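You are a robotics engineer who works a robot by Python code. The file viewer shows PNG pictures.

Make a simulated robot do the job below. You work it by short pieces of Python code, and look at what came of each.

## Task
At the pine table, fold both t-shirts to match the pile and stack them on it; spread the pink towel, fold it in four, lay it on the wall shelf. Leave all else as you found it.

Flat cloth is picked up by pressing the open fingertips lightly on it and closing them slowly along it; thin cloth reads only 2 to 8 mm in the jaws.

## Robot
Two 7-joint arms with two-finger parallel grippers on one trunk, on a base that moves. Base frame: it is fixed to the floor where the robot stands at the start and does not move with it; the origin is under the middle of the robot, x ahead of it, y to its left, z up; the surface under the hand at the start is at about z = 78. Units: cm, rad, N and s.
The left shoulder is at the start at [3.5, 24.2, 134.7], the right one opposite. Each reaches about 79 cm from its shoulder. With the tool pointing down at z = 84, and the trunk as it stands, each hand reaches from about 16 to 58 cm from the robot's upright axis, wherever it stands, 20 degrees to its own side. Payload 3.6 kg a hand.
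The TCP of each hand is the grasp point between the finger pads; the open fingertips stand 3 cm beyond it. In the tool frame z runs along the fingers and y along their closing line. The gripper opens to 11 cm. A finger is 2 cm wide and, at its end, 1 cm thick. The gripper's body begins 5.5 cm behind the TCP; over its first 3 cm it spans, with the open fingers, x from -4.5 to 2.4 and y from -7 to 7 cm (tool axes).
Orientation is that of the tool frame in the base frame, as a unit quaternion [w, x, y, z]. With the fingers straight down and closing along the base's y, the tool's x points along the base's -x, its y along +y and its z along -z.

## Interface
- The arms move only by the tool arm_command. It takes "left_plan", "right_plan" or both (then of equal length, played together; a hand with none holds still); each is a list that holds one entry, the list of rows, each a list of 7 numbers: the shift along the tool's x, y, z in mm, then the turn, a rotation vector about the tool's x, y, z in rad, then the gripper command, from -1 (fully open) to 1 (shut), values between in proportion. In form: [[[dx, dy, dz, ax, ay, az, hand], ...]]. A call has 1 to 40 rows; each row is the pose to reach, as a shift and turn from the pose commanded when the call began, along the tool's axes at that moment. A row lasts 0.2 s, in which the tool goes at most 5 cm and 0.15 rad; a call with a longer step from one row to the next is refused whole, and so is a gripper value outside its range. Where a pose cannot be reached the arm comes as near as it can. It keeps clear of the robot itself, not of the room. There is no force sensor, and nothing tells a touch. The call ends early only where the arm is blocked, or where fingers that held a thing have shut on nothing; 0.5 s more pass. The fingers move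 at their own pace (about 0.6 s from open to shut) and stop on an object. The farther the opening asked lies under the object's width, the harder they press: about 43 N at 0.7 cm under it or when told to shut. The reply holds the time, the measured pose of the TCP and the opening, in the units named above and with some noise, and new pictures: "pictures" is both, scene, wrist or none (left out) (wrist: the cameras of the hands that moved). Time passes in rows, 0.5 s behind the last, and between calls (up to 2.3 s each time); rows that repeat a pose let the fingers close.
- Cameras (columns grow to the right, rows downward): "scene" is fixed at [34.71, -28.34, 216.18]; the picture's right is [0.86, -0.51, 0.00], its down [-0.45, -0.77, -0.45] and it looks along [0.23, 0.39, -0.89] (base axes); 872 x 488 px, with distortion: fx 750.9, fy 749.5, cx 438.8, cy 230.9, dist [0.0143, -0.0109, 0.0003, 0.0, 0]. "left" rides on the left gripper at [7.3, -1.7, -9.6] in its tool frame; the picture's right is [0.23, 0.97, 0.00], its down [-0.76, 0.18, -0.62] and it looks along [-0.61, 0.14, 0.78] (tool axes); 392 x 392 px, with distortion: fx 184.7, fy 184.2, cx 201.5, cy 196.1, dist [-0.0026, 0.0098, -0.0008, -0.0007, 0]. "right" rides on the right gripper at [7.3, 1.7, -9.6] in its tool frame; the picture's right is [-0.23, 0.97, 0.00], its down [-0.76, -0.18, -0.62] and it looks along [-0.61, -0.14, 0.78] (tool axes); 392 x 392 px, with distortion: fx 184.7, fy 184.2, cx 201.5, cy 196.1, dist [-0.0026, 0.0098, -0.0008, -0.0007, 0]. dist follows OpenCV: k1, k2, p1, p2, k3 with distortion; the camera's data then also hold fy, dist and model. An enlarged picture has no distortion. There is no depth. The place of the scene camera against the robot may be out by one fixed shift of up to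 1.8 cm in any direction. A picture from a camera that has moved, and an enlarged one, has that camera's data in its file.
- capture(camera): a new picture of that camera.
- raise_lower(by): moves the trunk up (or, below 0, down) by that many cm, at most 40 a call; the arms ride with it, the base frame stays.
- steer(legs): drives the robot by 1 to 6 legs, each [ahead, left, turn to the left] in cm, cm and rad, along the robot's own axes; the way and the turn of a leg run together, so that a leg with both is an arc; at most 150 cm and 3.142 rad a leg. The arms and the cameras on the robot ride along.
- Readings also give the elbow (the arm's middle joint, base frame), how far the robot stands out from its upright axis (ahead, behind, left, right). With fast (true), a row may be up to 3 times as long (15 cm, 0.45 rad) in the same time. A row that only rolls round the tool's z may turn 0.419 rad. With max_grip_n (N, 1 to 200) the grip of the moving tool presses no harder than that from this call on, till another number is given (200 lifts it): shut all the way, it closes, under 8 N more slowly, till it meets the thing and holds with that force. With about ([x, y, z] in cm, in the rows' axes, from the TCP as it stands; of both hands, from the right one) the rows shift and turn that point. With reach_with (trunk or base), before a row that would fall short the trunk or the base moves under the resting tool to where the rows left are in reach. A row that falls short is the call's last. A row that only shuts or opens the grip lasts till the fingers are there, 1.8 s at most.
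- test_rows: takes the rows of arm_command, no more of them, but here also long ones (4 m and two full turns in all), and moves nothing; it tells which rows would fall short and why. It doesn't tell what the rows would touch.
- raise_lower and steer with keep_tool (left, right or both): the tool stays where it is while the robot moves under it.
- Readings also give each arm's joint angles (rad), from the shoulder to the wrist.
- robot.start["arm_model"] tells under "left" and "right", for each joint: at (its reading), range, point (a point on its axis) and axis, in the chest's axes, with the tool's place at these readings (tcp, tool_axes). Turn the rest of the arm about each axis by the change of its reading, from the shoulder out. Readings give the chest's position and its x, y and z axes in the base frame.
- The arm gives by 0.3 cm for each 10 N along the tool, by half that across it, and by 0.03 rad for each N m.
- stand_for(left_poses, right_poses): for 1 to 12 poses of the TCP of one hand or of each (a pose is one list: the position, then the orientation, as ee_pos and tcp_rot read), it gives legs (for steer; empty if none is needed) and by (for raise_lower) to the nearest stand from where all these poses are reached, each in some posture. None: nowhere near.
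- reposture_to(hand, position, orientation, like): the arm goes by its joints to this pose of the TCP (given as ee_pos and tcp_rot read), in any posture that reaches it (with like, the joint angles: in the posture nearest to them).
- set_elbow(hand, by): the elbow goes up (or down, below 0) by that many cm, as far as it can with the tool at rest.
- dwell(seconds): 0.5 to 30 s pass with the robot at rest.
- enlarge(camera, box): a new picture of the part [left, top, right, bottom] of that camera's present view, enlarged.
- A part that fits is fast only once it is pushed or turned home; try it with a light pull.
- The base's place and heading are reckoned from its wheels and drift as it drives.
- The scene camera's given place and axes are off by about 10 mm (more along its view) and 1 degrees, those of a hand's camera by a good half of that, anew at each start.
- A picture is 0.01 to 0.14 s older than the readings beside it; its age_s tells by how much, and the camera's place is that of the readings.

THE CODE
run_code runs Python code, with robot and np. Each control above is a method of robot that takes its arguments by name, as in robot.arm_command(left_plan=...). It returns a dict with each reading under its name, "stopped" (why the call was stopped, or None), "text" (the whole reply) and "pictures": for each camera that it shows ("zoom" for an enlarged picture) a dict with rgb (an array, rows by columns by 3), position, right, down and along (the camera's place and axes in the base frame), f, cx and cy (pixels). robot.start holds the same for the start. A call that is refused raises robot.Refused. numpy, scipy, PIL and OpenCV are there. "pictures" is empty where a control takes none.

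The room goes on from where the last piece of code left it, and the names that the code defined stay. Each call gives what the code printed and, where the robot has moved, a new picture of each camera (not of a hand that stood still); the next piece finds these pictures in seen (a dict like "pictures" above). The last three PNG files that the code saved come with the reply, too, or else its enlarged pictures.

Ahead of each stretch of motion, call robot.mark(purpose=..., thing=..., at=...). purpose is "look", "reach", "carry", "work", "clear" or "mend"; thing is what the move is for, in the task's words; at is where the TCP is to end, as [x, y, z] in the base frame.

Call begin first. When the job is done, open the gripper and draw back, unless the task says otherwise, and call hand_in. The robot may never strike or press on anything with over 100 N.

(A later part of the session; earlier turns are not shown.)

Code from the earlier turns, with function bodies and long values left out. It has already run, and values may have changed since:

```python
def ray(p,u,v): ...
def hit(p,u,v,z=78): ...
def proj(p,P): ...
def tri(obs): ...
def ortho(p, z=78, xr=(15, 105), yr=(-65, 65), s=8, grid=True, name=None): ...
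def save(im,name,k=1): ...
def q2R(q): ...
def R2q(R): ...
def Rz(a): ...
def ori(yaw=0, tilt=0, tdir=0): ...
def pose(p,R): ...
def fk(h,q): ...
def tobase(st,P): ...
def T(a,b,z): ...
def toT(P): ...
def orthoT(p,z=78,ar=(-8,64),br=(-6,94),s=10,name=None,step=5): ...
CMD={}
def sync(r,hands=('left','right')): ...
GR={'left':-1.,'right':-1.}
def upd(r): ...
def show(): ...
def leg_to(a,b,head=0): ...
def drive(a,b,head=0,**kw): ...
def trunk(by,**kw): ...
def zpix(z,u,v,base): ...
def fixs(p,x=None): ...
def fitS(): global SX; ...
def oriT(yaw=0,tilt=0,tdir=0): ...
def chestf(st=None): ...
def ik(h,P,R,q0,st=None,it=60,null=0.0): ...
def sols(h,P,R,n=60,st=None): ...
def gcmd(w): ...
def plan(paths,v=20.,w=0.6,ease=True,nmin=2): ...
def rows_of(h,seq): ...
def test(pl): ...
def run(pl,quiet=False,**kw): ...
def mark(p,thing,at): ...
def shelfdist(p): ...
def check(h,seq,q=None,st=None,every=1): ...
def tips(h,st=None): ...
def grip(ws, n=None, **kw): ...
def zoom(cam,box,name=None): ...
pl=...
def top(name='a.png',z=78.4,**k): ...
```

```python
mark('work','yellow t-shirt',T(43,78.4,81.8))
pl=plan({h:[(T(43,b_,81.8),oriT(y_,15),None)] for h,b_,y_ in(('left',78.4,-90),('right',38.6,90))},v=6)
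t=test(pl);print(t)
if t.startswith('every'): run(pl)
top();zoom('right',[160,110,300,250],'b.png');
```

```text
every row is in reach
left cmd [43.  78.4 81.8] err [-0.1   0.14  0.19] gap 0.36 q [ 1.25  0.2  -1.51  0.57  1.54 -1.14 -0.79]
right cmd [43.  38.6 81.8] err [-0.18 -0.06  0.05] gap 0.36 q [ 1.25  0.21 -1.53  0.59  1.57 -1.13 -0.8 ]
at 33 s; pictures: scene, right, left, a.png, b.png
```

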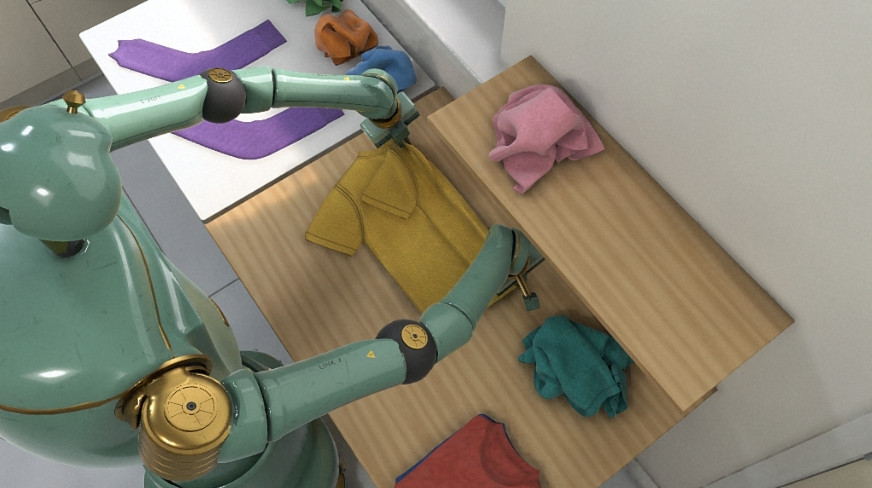

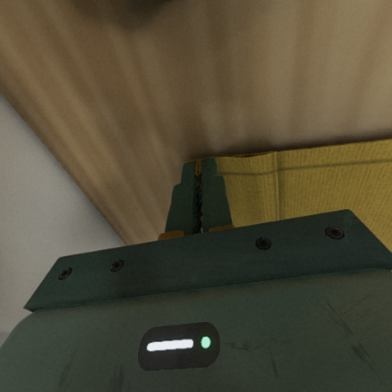

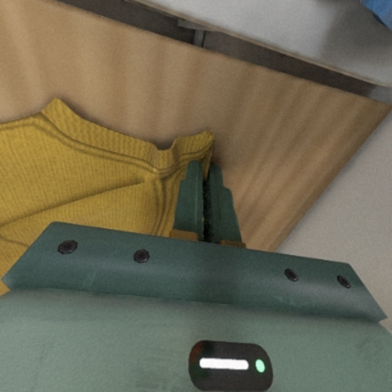

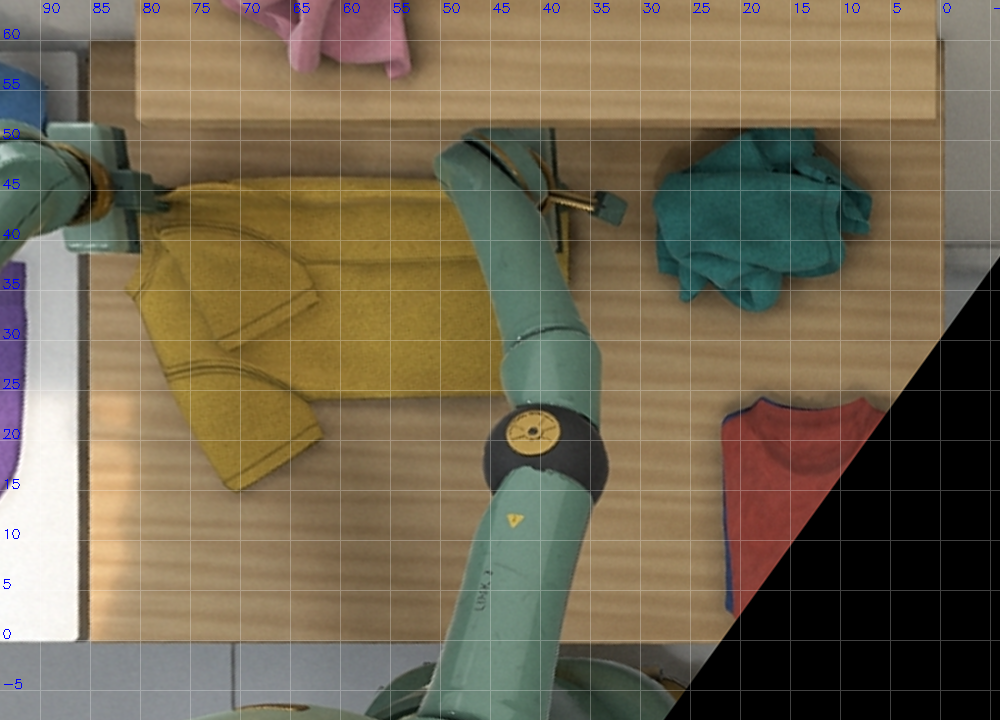

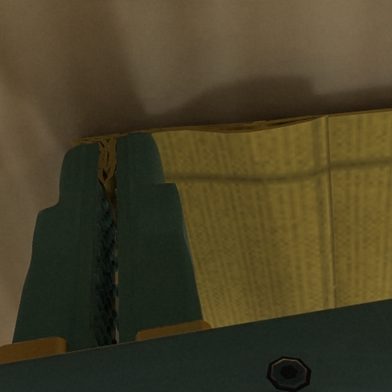

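```python
mark('clear','yellow t-shirt',T(43,78.4,84.5))
pl=plan({h:[(T(44,b_,82.3),oriT(y_,18),2.5),(T(44,b_,84.8),oriT(y_,26),3)] for h,b_,y_ in(('left',78.4,-90),('right',38.6,90))},v=[2.5,5])
t=test(pl);print(t);check('right',pl['right'][-1:])
if t.startswith('every'): run(pl)
top();zoom('right',[160,110,300,250],'b.png');
```

```text
every row is in reach
r [44.  38.6 84.8] err 0.0 [ 1.28  0.37 -1.59  0.91  1.31 -1.01 -0.55] marg 0.77 elb [ 11.69  26.05 112.17] shelf 9.3
left cmd [44.  78.4 84.8] err [-0.    0.11  0.09] gap 2.95 q [ 1.3   0.36 -1.62  0.92  1.33 -1.01 -0.53]
right cmd [44.  38.6 84.8] err [-0.01 -0.04 -0.02] gap 2.93 q [ 1.31  0.37 -1.66  0.92  1.35 -0.99 -0.53]
at 36 s; pictures: scene, right, left, a.png, b.png
```

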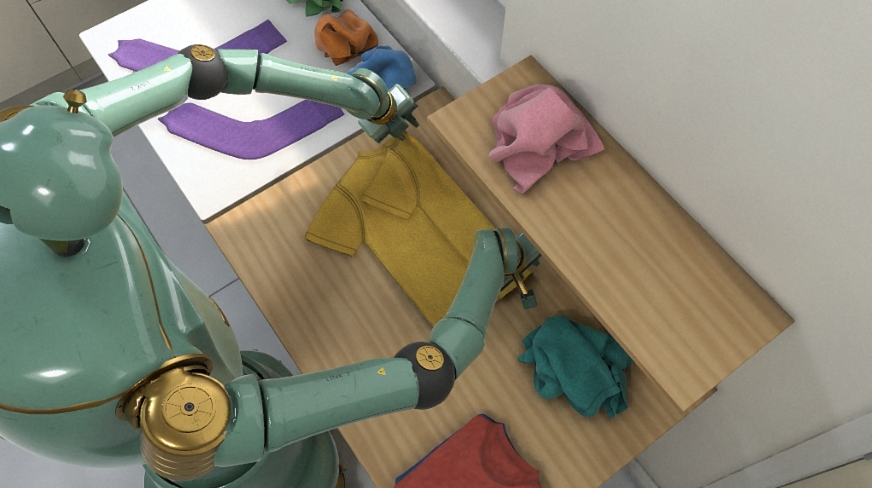

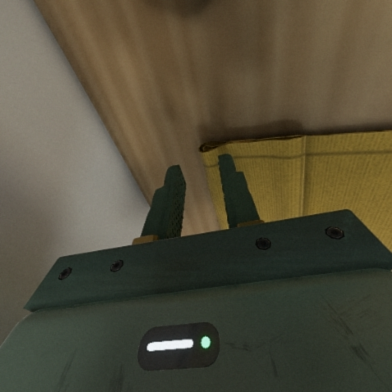

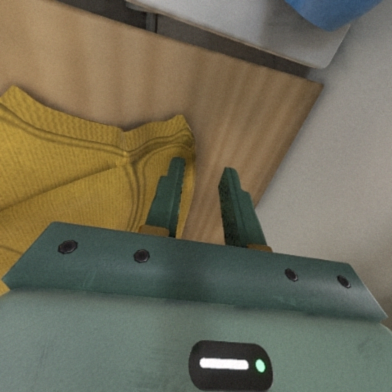

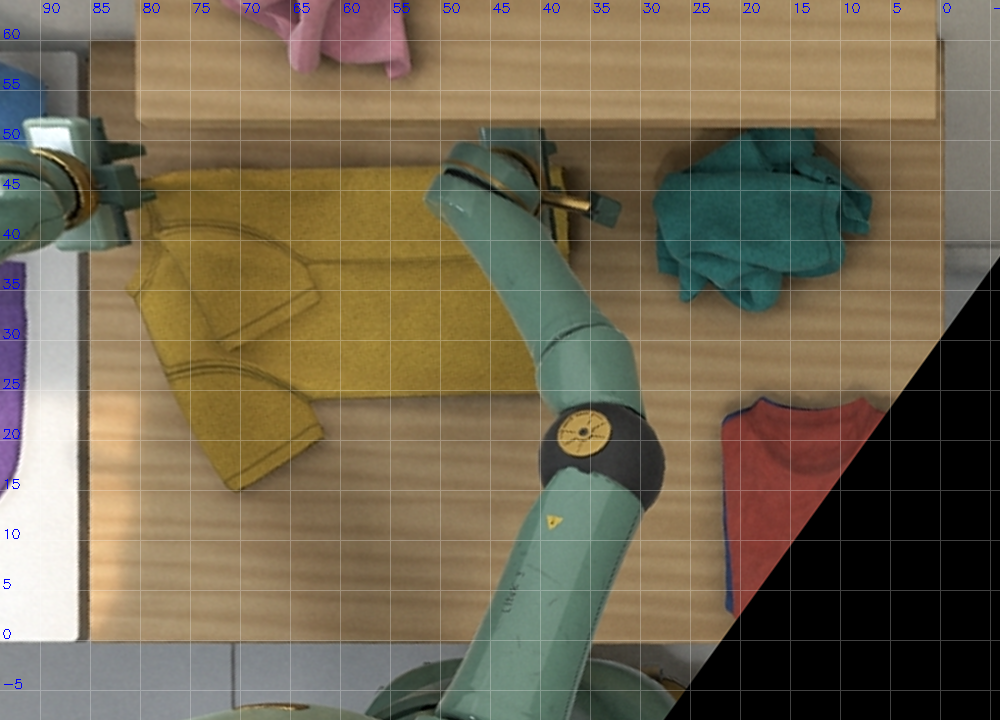

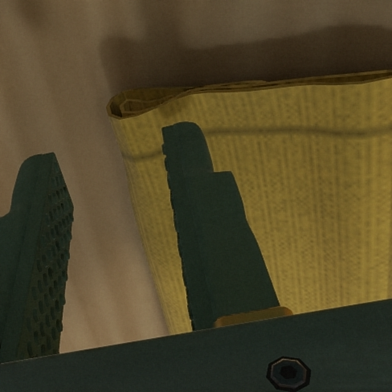

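```python
def low(R,gap=0,rr=0.3):
    # how far the lowest fingertip point lies under the TCP, and where (offset from the TCP)
    c=np.array([R@np.array([x*(1-rr),y*(gap/2+1-rr),3-rr]) for x in(1,-1) for y in(1,-1)]);zmin=c[:,2].min()
    m=c[c[:,2]<zmin+0.05].mean(0);return m-np.array([0,0,rr])
def at_tip(a,b,z,R,gap=0): return T(a,b,z)-low(R,gap)
mark('mend','yellow t-shirt',T(41,60,81))
trunk(-13,keep_tool='both');show()
RL=oriT(-115,30,-25);RR=oriT(30,35,30)
pl=plan({'left':[(T(41,70,85),oriT(-105,28,-15),0),(at_tip(41,60,79.6,RL),RL,0)],'right':[(T(33,46,86),oriT(60,30,15),0),(at_tip(26.5,60,79.3,RR),RR,0)]},v=18)
print(test(pl));check('left',pl['left'],every=3);check('right',pl['right'],every=3);check('left',[(at_tip(46.5,60,78.5,RL),RL)])
```

```text
left T [44.02 78.5  84.87] gap 2.95 q [ 1.61  0.61 -1.57  1.46  1.46 -1.39 -0.21] elbT [ 14.85  98.29 105.8 ]
right T [43.98 38.49 84.88] gap 2.93 q [ 1.65  0.62 -1.62  1.47  1.48 -1.36 -0.21] elbT [ 14.97  18.8  106.61]
base T [-21.94  58.96] head 0.0 chest [-13.79  58.62 111.14] bow 12.9 t 38.5 stopped None
every row is in reach
l [43.73 77.93 84.9 ] err 0.0 [ 1.6   0.6  -1.54  1.48  1.44 -1.4  -0.22] marg 1.01 elb [ 14.81  98.18 105.35] shelf 19.3
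l [41.72 73.37 84.99] err 0.0 [ 1.57  0.57 -1.53  1.57  1.41 -1.4  -0.25] marg 0.95 elb [ 15.17  97.3  104.72] shelf 17.0
l [40.83 68.05 84.86] err 0.0 [ 1.55  0.48 -1.51  1.57  1.38 -1.39 -0.31] marg 0.88 elb [ 16.2   94.74 103.88] shelf 14.6
l [40.43 62.44 83.36] err 0.0 [ 1.51  0.35 -1.51  1.49  1.31 -1.35 -0.36] marg 0.76 elb [ 17.12  90.93 102.34] shelf 13.6
r [43.09 38.84 85.1 ] err 0.0 [ 1.63  0.64 -1.59  1.52  1.46 -1.38 -0.15] marg 0.98 elb [ 14.63  18.32 106.18] shelf 9.3
r [36.72 42.61 85.94] err 0.0 [ 1.6   0.71 -1.57  1.83  1.39 -1.44  0.39] marg 0.68 elb [ 13.22  16.31 105.73] shelf 13.0
r [31.17 48.2  85.79] err 0.0 [ 1.54  0.67 -1.56  2.04  1.29 -1.52  0.96] marg 0.48 elb [ 13.61  17.45 104.  ] shelf 18.4
r [26.89 56.12 83.48] err 0.0 [ 1.41  0.49 -1.55  2.07  1.14 -1.59  1.47] marg 0.45 elb [14.95 22.42 99.79] shelf 23.6
l [45.83 60.31 81.49] err 0.0 [ 1.52  0.18 -1.52  1.11  1.35 -1.17 -0.65] marg 0.58 elb [ 18.08  85.63 102.24] shelf 13.3
at 38 s; pictures: scene
```

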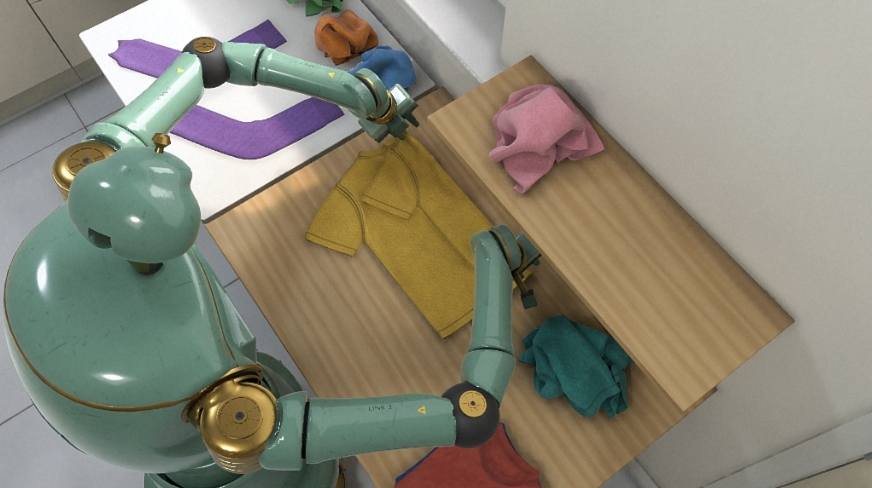

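```python
def cloud(P,R,gap=0):
    pts=[[x,y,z] for x in(-4.5,-1,2.4) for y in(-7,-3.5,0,3.5,7) for z in(-5.5,-8.5,-11)]
    pts+=[[x,s*(gap/2+y),z] for x in(-1,1) for s in(-1,1) for y in(0,1.5) for z in(3,0,-3)]
    pts+=[[x,y,z] for x in(6,9.5) for y in(-3.2,0,3.2) for z in(-8,-11.5)]
    pts+=[[5.5*np.cos(t),5.5*np.sin(t),z] for t in np.arange(0,6.28,0.785) for z in(-14,-19,-24)]
    return np.array(P)+np.array(pts)@R.T
def handgap(pl):
    from scipy.spatial.distance import cdist
    n=len(next(iter(pl.values())));g=lambda h,i:pl[h][i] if h in pl else (*CMD[h],GR[h])
    return round(min(cdist(*[cloud(g(h,i)[0],g(h,i)[1],(1-g(h,i)[2])*5.5) for h in('left','right')]).min() for i in range(n)),1)
print('hand gap',handgap(pl))
if handgap(pl)>2 and run(pl):
    run(plan({'left':[(at_tip(41,60,78.55,RL),RL,0)],'right':[(at_tip(26.5,60,78.05,RR),RR,0)]},v=3))
```

```text
hand gap 2.4
left cmd [40.33 60.31 82.59] err [-0.07  0.03 -0.13] gap 0.0 q [ 1.54  0.3  -1.57  1.46  1.31 -1.29 -0.37]
right cmd [25.66 59.51 82.21] err [-0.    0.07 -0.06] gap 0.0 q [ 1.39  0.39 -1.59  2.04  1.06 -1.59  1.66]
left cmd [40.33 60.31 81.54] err [-0.04  0.03  0.24] gap 0.0 q [ 1.52  0.3  -1.57  1.45  1.29 -1.28 -0.38]
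right cmd [25.66 59.51 80.96] err [-0.03  0.06  0.13] gap 0.0 q [ 1.36  0.39 -1.6   2.02  1.02 -1.57  1.65]
at 43 s; pictures: scene, right, left
```

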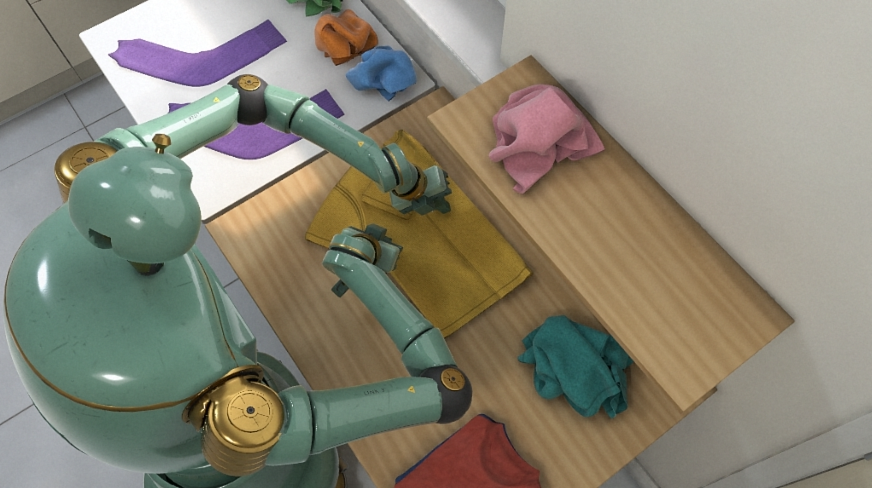

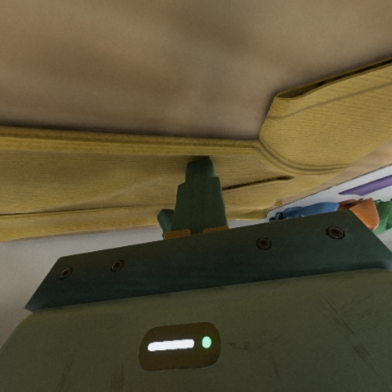

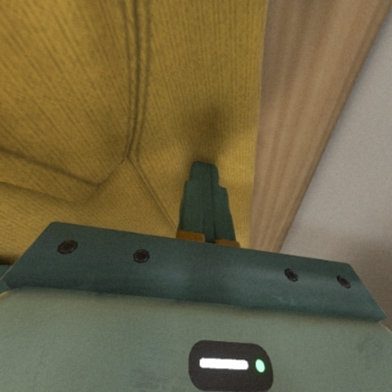

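```python
mark('mend','yellow t-shirt',T(45,60,81.7))
run(plan({'left':[(at_tip(41,60,78.8,RL),RL,0),(at_tip(43.5,60,78.8,RL),RL,0)],'right':[(at_tip(26.5,60,77.9,RR),RR,0),(None,None,None)]},v=[1,2.5]))
top();
```

```text
left cmd [42.83 60.31 81.79] err [-0.19 -0.01  0.03] gap 0.0 q [ 1.54  0.26 -1.57  1.31  1.33 -1.23 -0.48]
right cmd [25.66 59.51 80.81] err [-0.    0.06  0.27] gap 0.0 q [ 1.36  0.39 -1.6   2.02  1.01 -1.56  1.65]
at 45 s; pictures: scene, left, a.png
```

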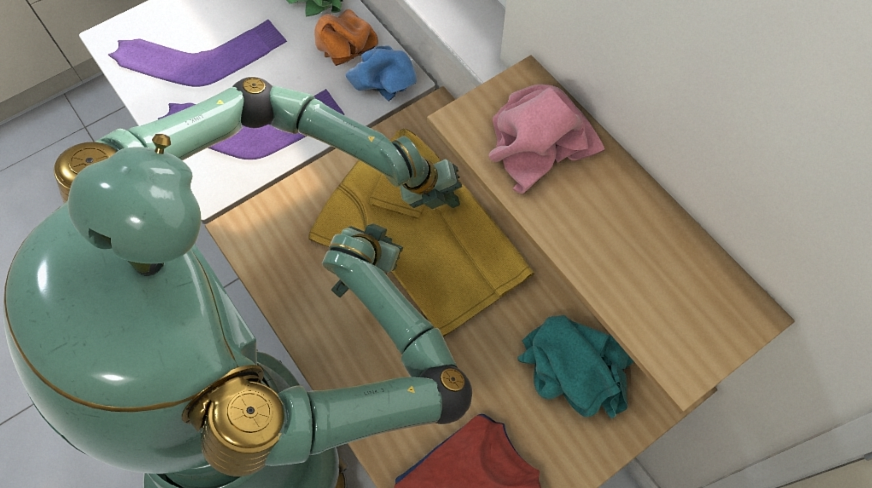

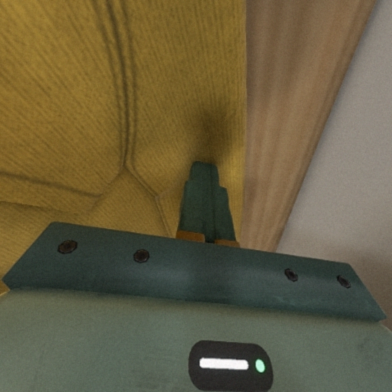

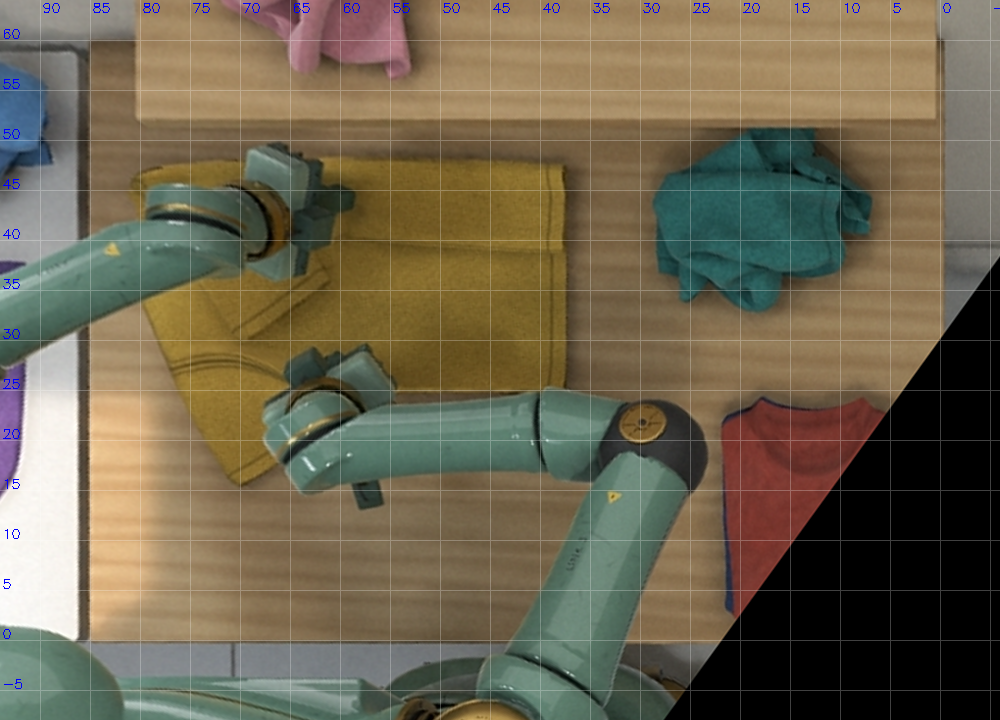

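```python
run(plan({'left':[(at_tip(46,60,78.8,RL),RL,0)]},v=2.5))
top();zoom('scene',[300,110,560,350],'b.png');
```

```text
left cmd [45.33 60.31 81.79] err [-0.14  0.02  0.06] gap 0.0 q [ 1.54  0.2  -1.55  1.16  1.37 -1.19 -0.61]
at 47 s; pictures: scene, left, a.png, b.png
```

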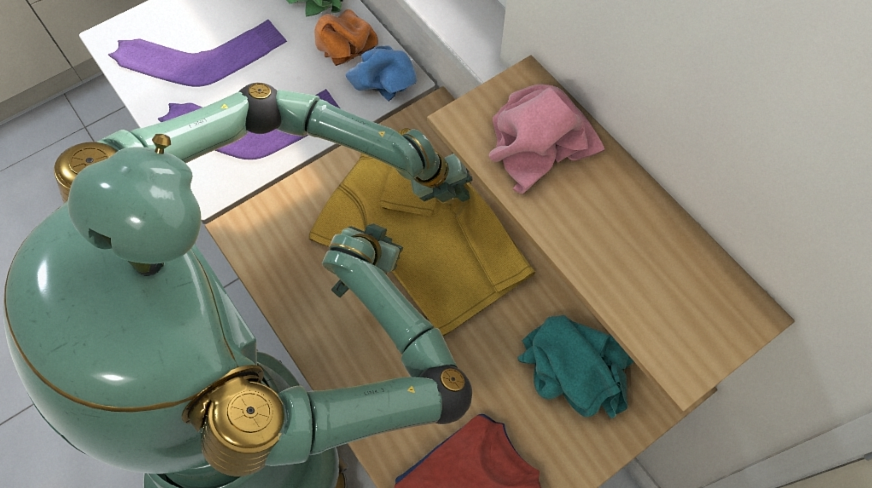

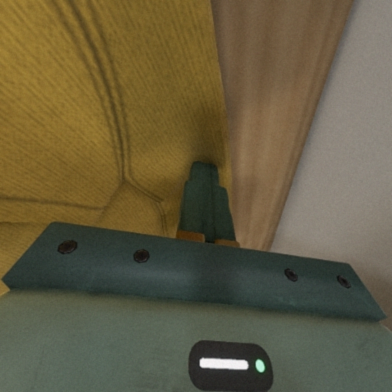

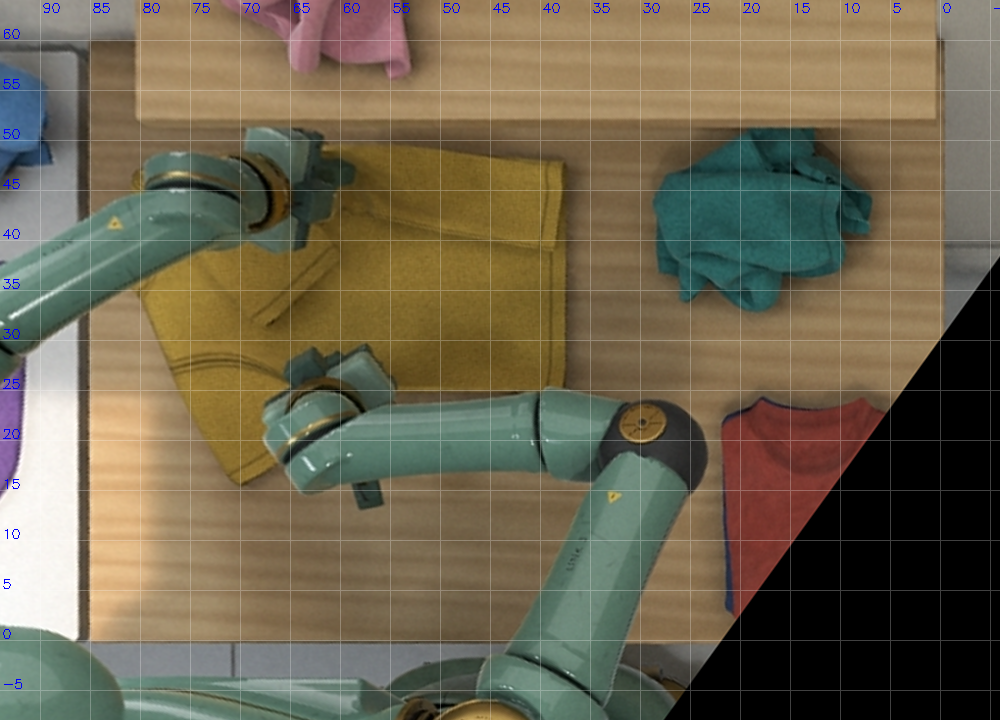

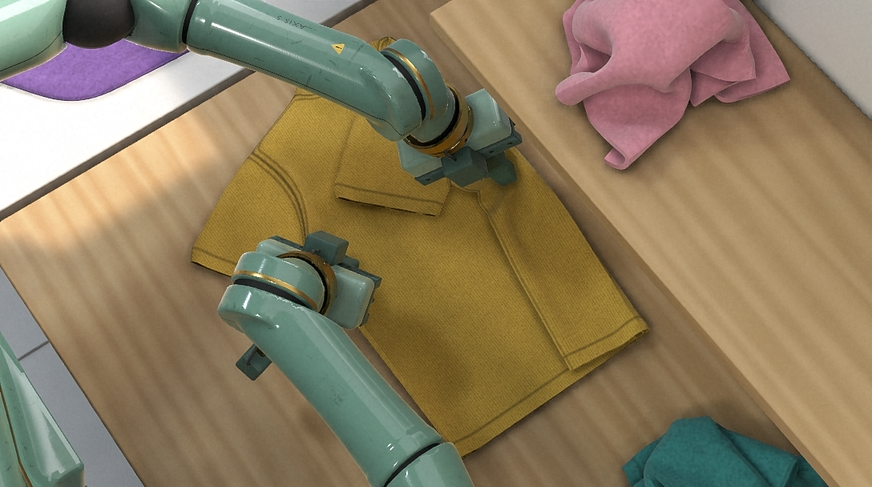

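```python
mark('mend','yellow t-shirt',T(43,76,81.7))
pl=plan({'left':[(at_tip(46,61,81,RL),RL,0),(at_tip(44,73,81.3,RL),RL,0),(at_tip(43,76,80,RL),RL,0)],'right':[(at_tip(26.5,61,80.5,RR),RR,0),(at_tip(28,72,80.8,RR),RR,0),(at_tip(28.5,75,79.5,RR),RR,0)]},v=[8,20,10])
t=test(pl);print(t,handgap(pl))
if t.startswith('every'): run(pl)
top();zoom('left',[60,40,300,280],'b.png');
```

```text
every row is in reach 3.0
left cmd [42.33 76.31 82.99] err [-0.04  0.05 -0.03] gap 0.0 q [ 1.52  0.68 -1.52  1.55  1.42 -1.15 -0.73]
right cmd [27.66 74.51 82.41] err [0.01 0.05 0.06] gap 0.0 q [ 1.41 -0.09 -1.58  1.52  1.09 -1.55  1.62]
at 50 s; pictures: scene, right, left, a.png, b.png
```

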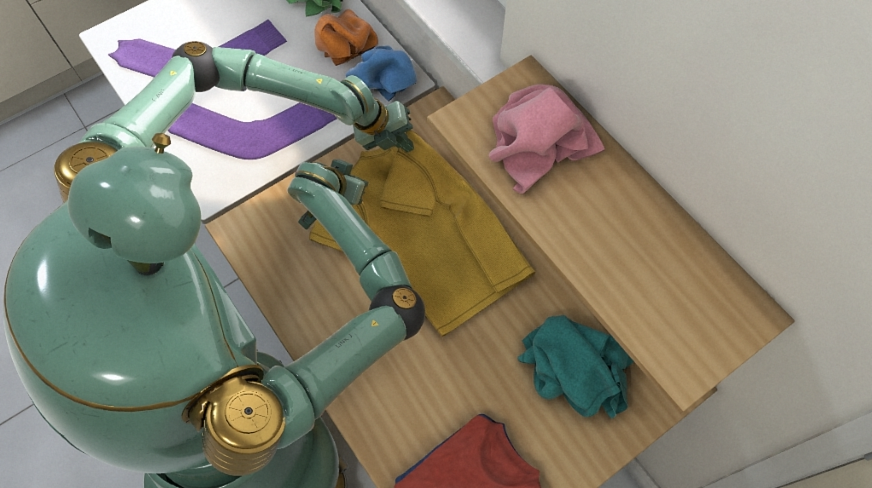

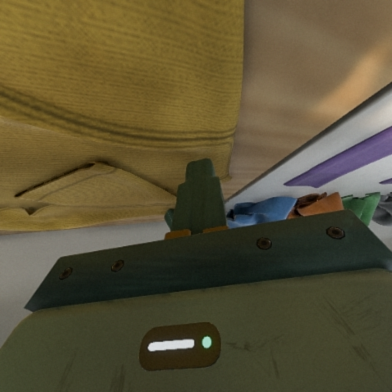

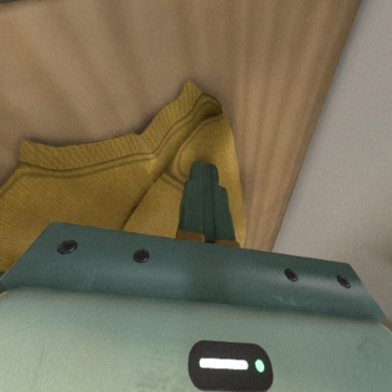

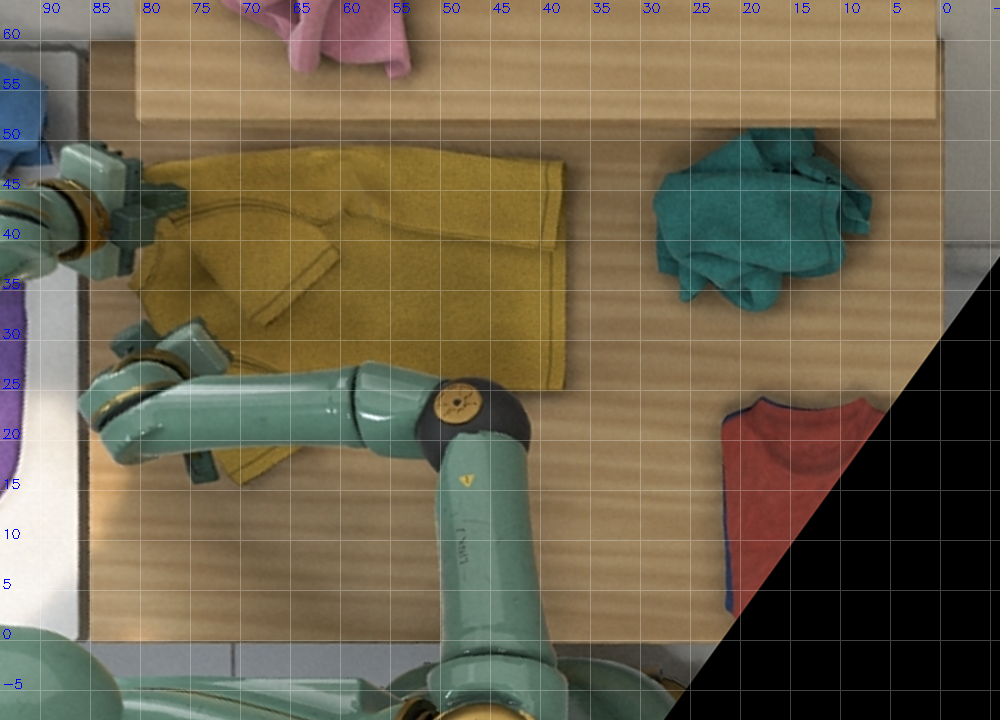

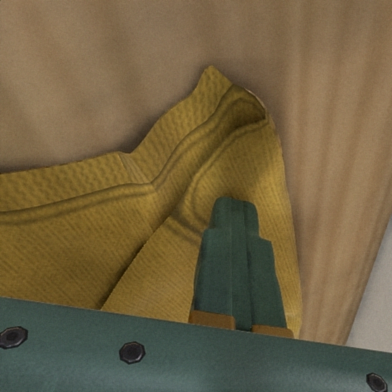

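```python
run(plan({'left':[(at_tip(42.3,76.3,78.78,RL),RL,0)],'right':[(at_tip(28.5,75,77.95,RR),RR,0)]},v=4))
run(plan({'left':[(at_tip(46.8,76.6,78.78,RL),RL,0)]},v=3.5))
top();
```

```text
left cmd [41.63 76.61 81.77] err [-0.02  0.05  0.1 ] gap 0.0 q [ 1.5   0.7  -1.53  1.57  1.38 -1.13 -0.72]
right cmd [27.66 74.51 80.86] err [-0.    0.08  0.34] gap 0.0 q [ 1.39 -0.09 -1.6   1.5   1.05 -1.52  1.61]
left cmd [46.13 76.91 81.77] err [-0.14 -0.01  0.09] gap 0.0 q [ 1.51  0.59 -1.49  1.32  1.47 -1.1  -0.9 ]
at 53 s; pictures: scene, right, left, a.png
```

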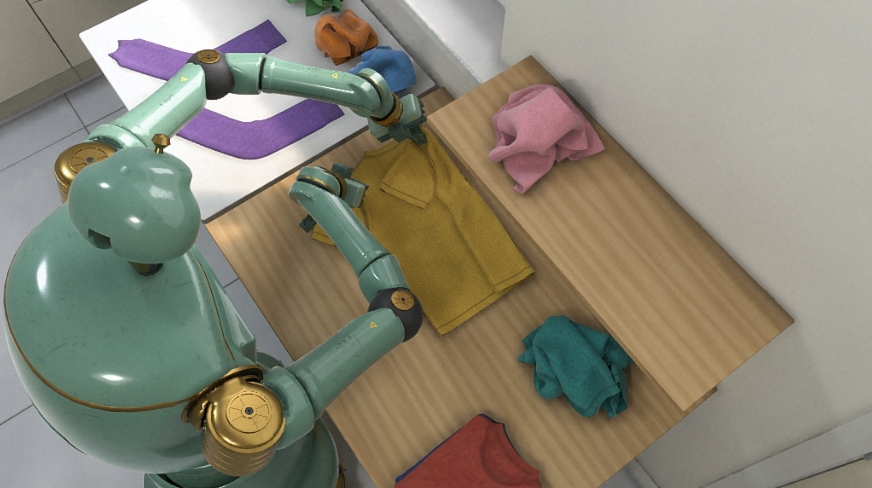

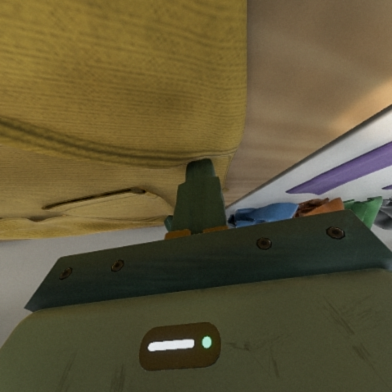

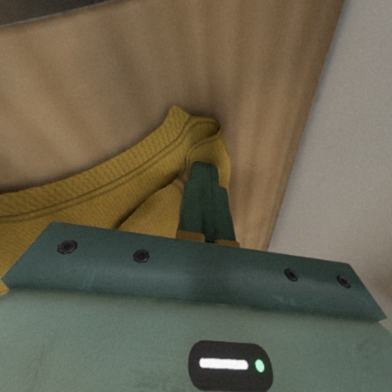

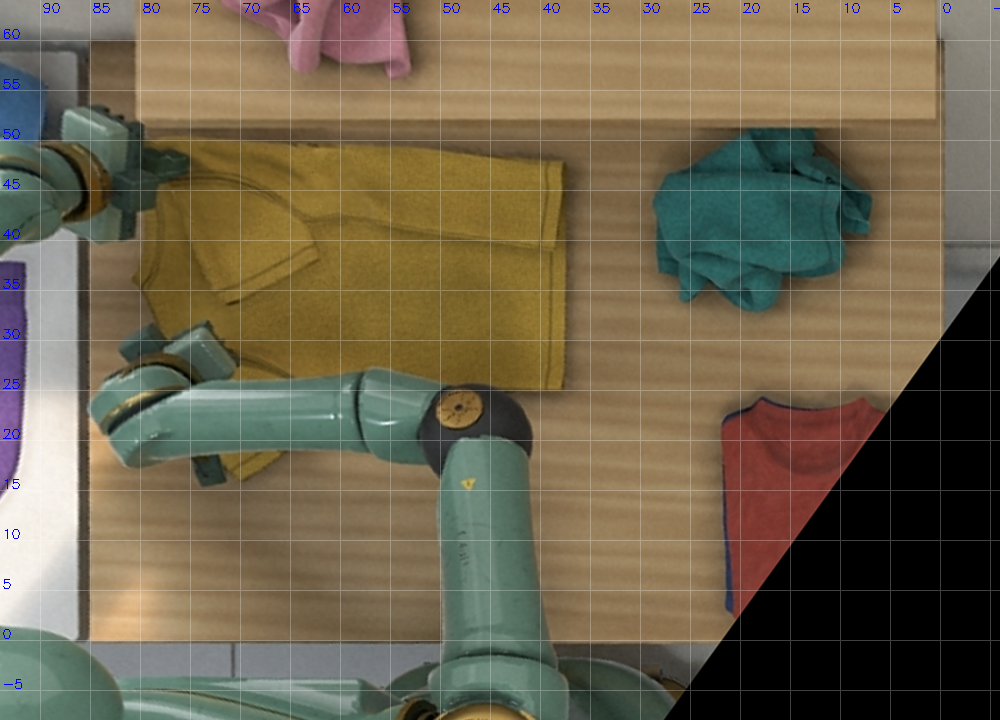

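```python
mark('reach','yellow t-shirt',T(20,68.5,81.3))
pl=plan({'left':[(at_tip(46.5,76.6,81.3,RL),RL,0),(T(38,75,86),oriT(-105,20,-25),1),(T(20,68.5,83.2),oriT(-90),3.5)],'right':[(at_tip(28.5,74,80.8,RR),RR,0),(T(27,58,86),oriT(55,20,30),1),(T(26.9,39.2,83),oriT(90),2.8)]},v=[8,22,22],w=0.7)
t=test(pl);print(t,handgap(pl))
if t.startswith('every'): run(pl)
top();orthoT(zoom('left',[90,60,300,270]),z=78.4,ar=(10,32),br=(58,80),s=25,step=2,name='b.png');orthoT(zoom('right',[100,80,300,280]),z=78.3,ar=(18,40),br=(30,52),s=25,step=2,name='c.png');
```

```text
every row is in reach 6.4
left cmd [20.  68.5 83.2] err [-0.07 -0.03 -0.05] gap 3.6 q [ 1.74  0.54 -1.8   2.06  1.91 -1.65  0.46]
right cmd [26.9 39.2 83. ] err [-0.02  0.03 -0.11] gap 2.78 q [ 1.54  0.78 -1.51  1.89  1.93 -1.81  0.12]
at 56 s; pictures: scene, right, left, a.png, b.png, c.png
```

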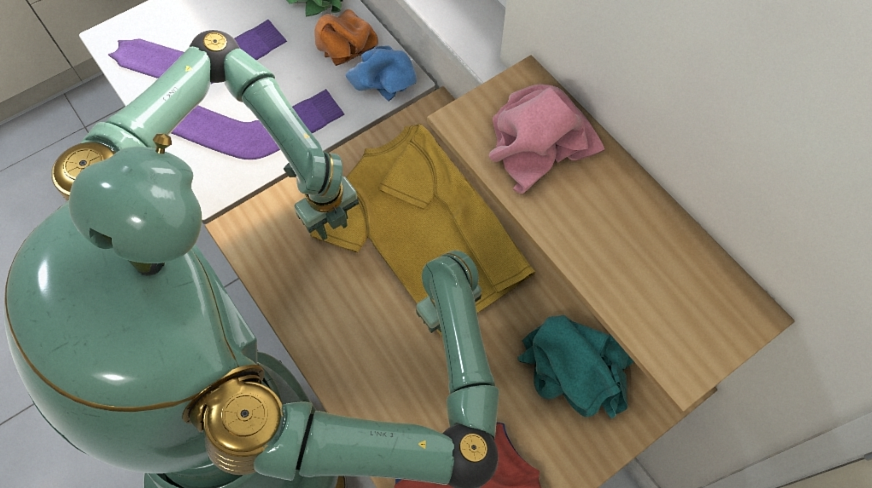

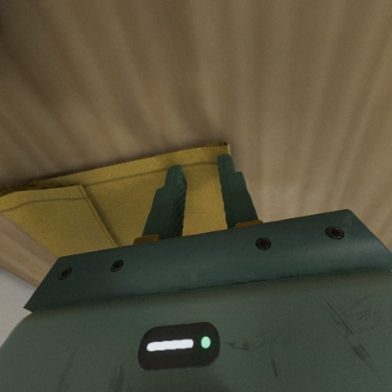

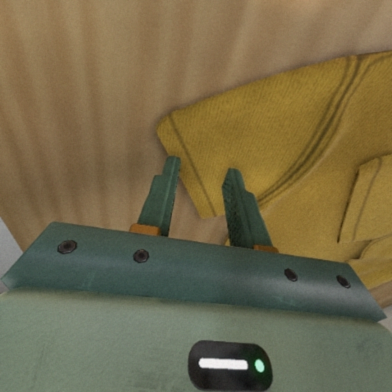

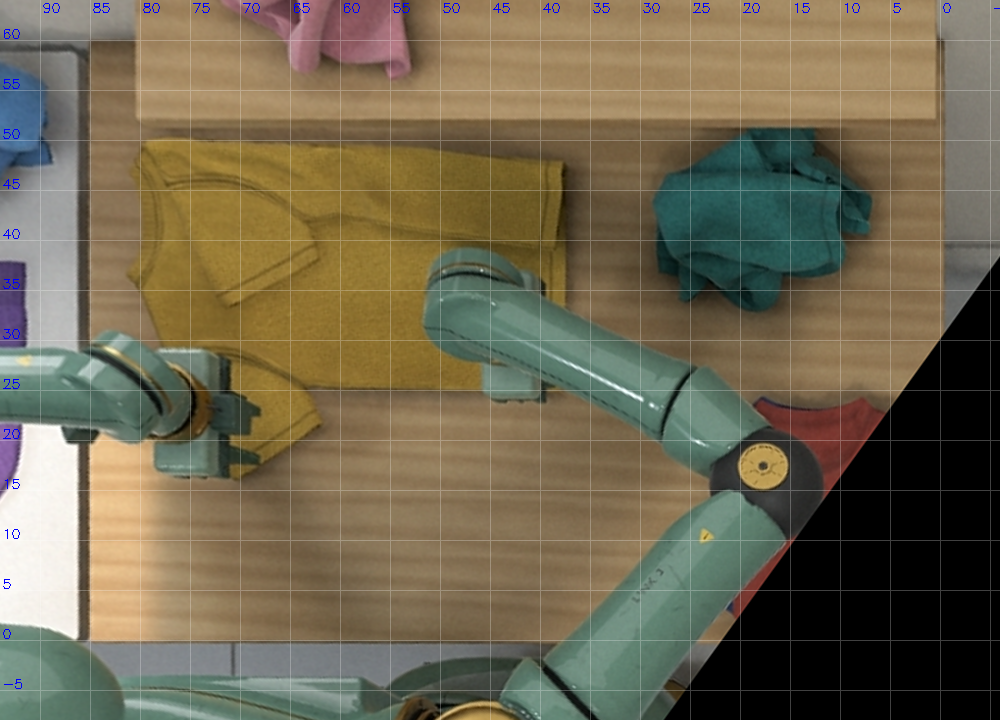

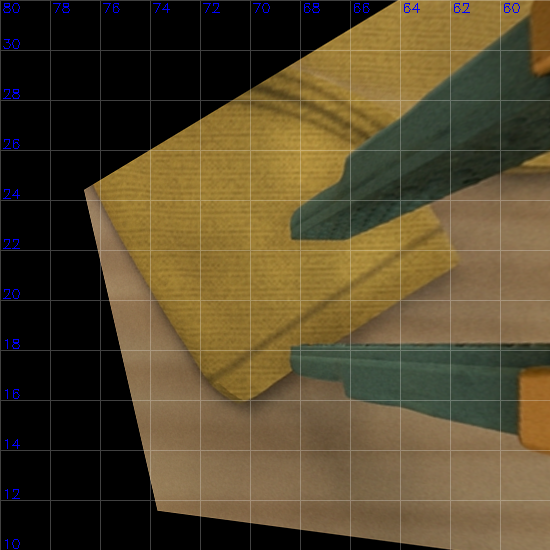

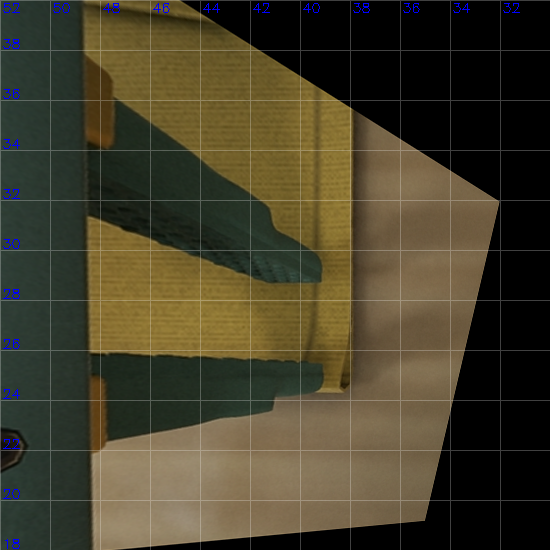

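```python
def seqrows(h,items):
    # items: (P,R,opening) one row each
    return [(np.array(p,float),R,gcmd(o)) for p,R,o in items]
G={'left':(19.7,68.8,81.2,3.6,-90),'right':(26.3,39.2,81.05,2.8,90)}
run(plan({h:[(T(a_,b_,z_),None,None)] for h,(a_,b_,z_,w_,y_) in G.items()},v=4))
mark('work','yellow t-shirt',T(21.2,68.8,81.8))
pl={}
for h,(a_,b_,z_,w_,y_) in G.items():
    it=[(T(a_+(w_-o)/2,b_,z_),oriT(y_),o) for o in np.linspace(w_,1.2,5)[1:]]
    it+=[(T(a_+(w_-1.2)/2,b_,z_),oriT(y_),1.2),(T(a_+(w_-1.2)/2,b_,z_+0.55),oriT(y_),1.2),(T(a_+(w_-1.2)/2,b_,z_+0.55),oriT(y_),1.2),(T(a_+(w_-1.2)/2,b_,z_+0.55),oriT(y_),0)]
    pl[h]=seqrows(h,it)
run(pl)
zoom('left',[140,110,270,240],'a.png');zoom('right',[140,110,270,240],'b.png');
```

```text
left cmd [19.7 68.8 81.2] err [-0.01 -0.01  0.26] gap 3.53 q [ 1.7   0.55 -1.81  2.06  1.84 -1.63  0.46]
right cmd [26.3  39.2  81.05] err [-0.    0.06  0.15] gap 2.78 q [ 1.49  0.78 -1.52  1.9   1.87 -1.78  0.11]
left cmd [20.9  68.8  81.75] err [-0.01  0.02 -0.01] gap 0.36 q [ 1.71  0.54 -1.8   2.02  1.87 -1.63  0.42]
right cmd [27.1 39.2 81.6] err [-0.05 -0.01 -0.05] gap 0.26 q [ 1.5   0.78 -1.52  1.88  1.88 -1.79  0.09]
at 65 s; pictures: scene, right, left, a.png, b.png
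```

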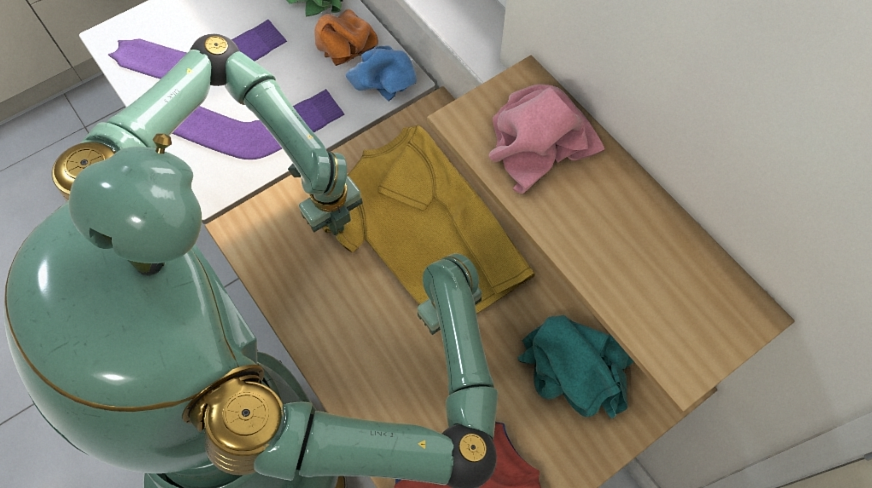

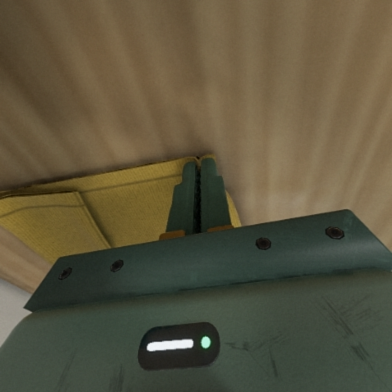

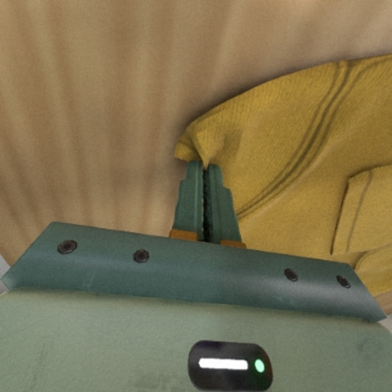

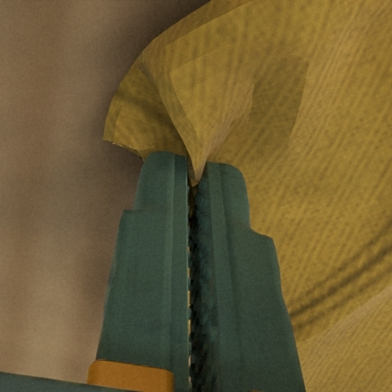

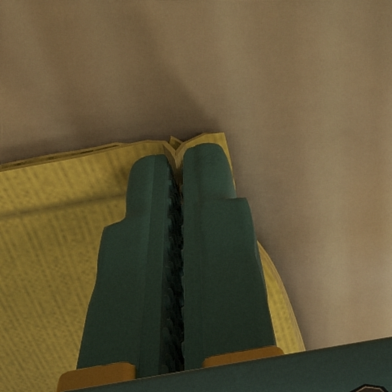

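```python
mark('work','yellow t-shirt',T(9,68.8,82.5))
pl=plan({'left':[(T(19,68.8,82.3),None,None),(T(9,68.8,82.5),None,None)],'right':[(T(25.2,39.2,82.1),None,None),(T(15.2,39.2,82.3),None,None)]},v=[6,10])
t=test(pl);print(t)
if t.startswith('every'): run(pl)
top();zoom('right',[140,110,270,240],'b.png');
```

```text
every row is in reach
left cmd [ 9.  68.8 82.5] err [-0.02  0.01  0.01] gap 0.36 q [ 1.74  0.52 -1.9   2.42  1.76 -1.65  0.86]
right cmd [15.2 39.2 82.3] err [-0.08  0.04 -0.04] gap 0.26 q [ 1.49  0.93 -1.6   2.35  1.81 -1.81  0.43]
at 67 s; pictures: scene, right, left, a.png, b.png
```

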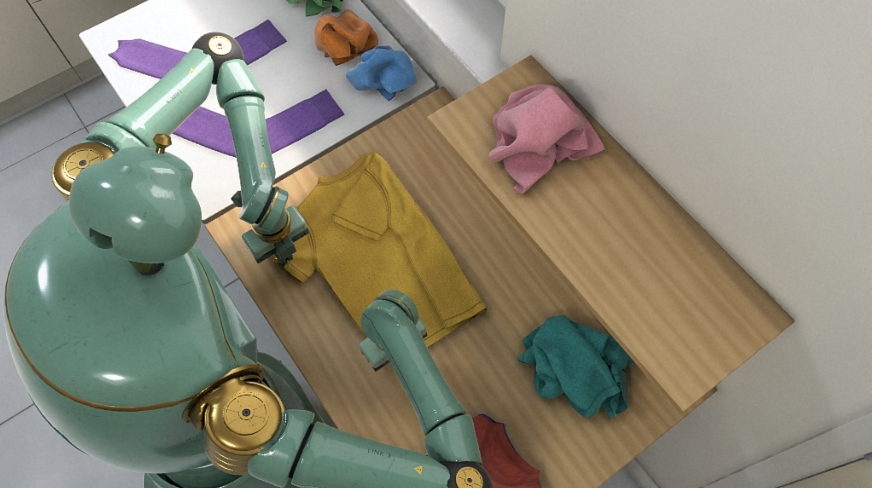

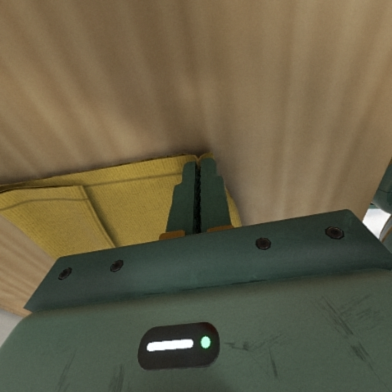

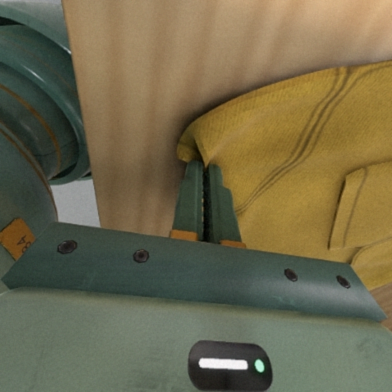

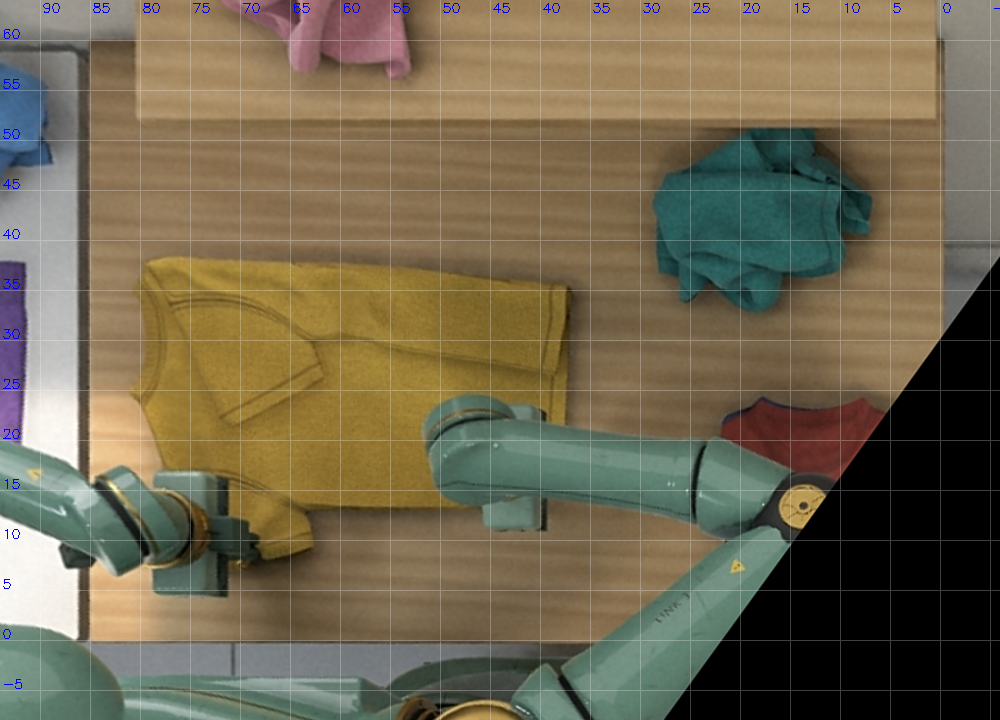

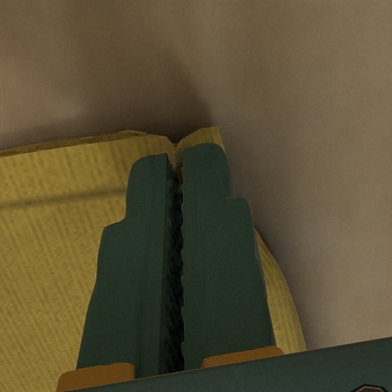

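```python
def tipP(P,R): return np.array(P)-3*R[:,2]   # TCP for a fingertip-centre position
def arc(p0,p1,hgt,Rf,n):
    out=[]
    for s in np.linspace(0,1,n+1)[1:]:
        u=(1-np.cos(np.pi*s))/2;u=0.75*u+0.25*s;R=Rf(s)
        out.append((tipP(p0+(p1-p0)*u+np.array([0,0,hgt*np.sin(np.pi*s)]),R),R,None))
    return out
sm=lambda s,s0=0.3:float(np.clip((s-s0)/(1-s0),0,1))
mark('work','yellow t-shirt',T(32,68.8,83))
pl=plan({'left':arc(T(9,68.8,79.5),T(31.3,68.8,80.2),7,lambda s:oriT(-90,-30*sm(s)),8),'right':arc(T(15.2,39.2,79.3),T(23.7,39.2,79.9),2.8,lambda s:oriT(90,-30*sm(s)),8)},v=10)
t=test(pl);print(t)
if t.startswith('every'): run(pl)
top();zoom('right',[140,90,290,240],'b.png');
```

```text
every row is in reach
left cmd [32.8 68.8 82.8] err [-0.03  0.02 -0.06] gap 0.36 q [ 1.68  0.15 -1.77  0.86  2.7  -2.15 -0.14]
right cmd [25.2 39.2 82.5] err [-0.02  0.06 -0.12] gap 0.26 q [ 1.6   0.61 -1.65  1.49  2.55 -2.1   0.04]
at 71 s; pictures: scene, right, left, a.png, b.png
```

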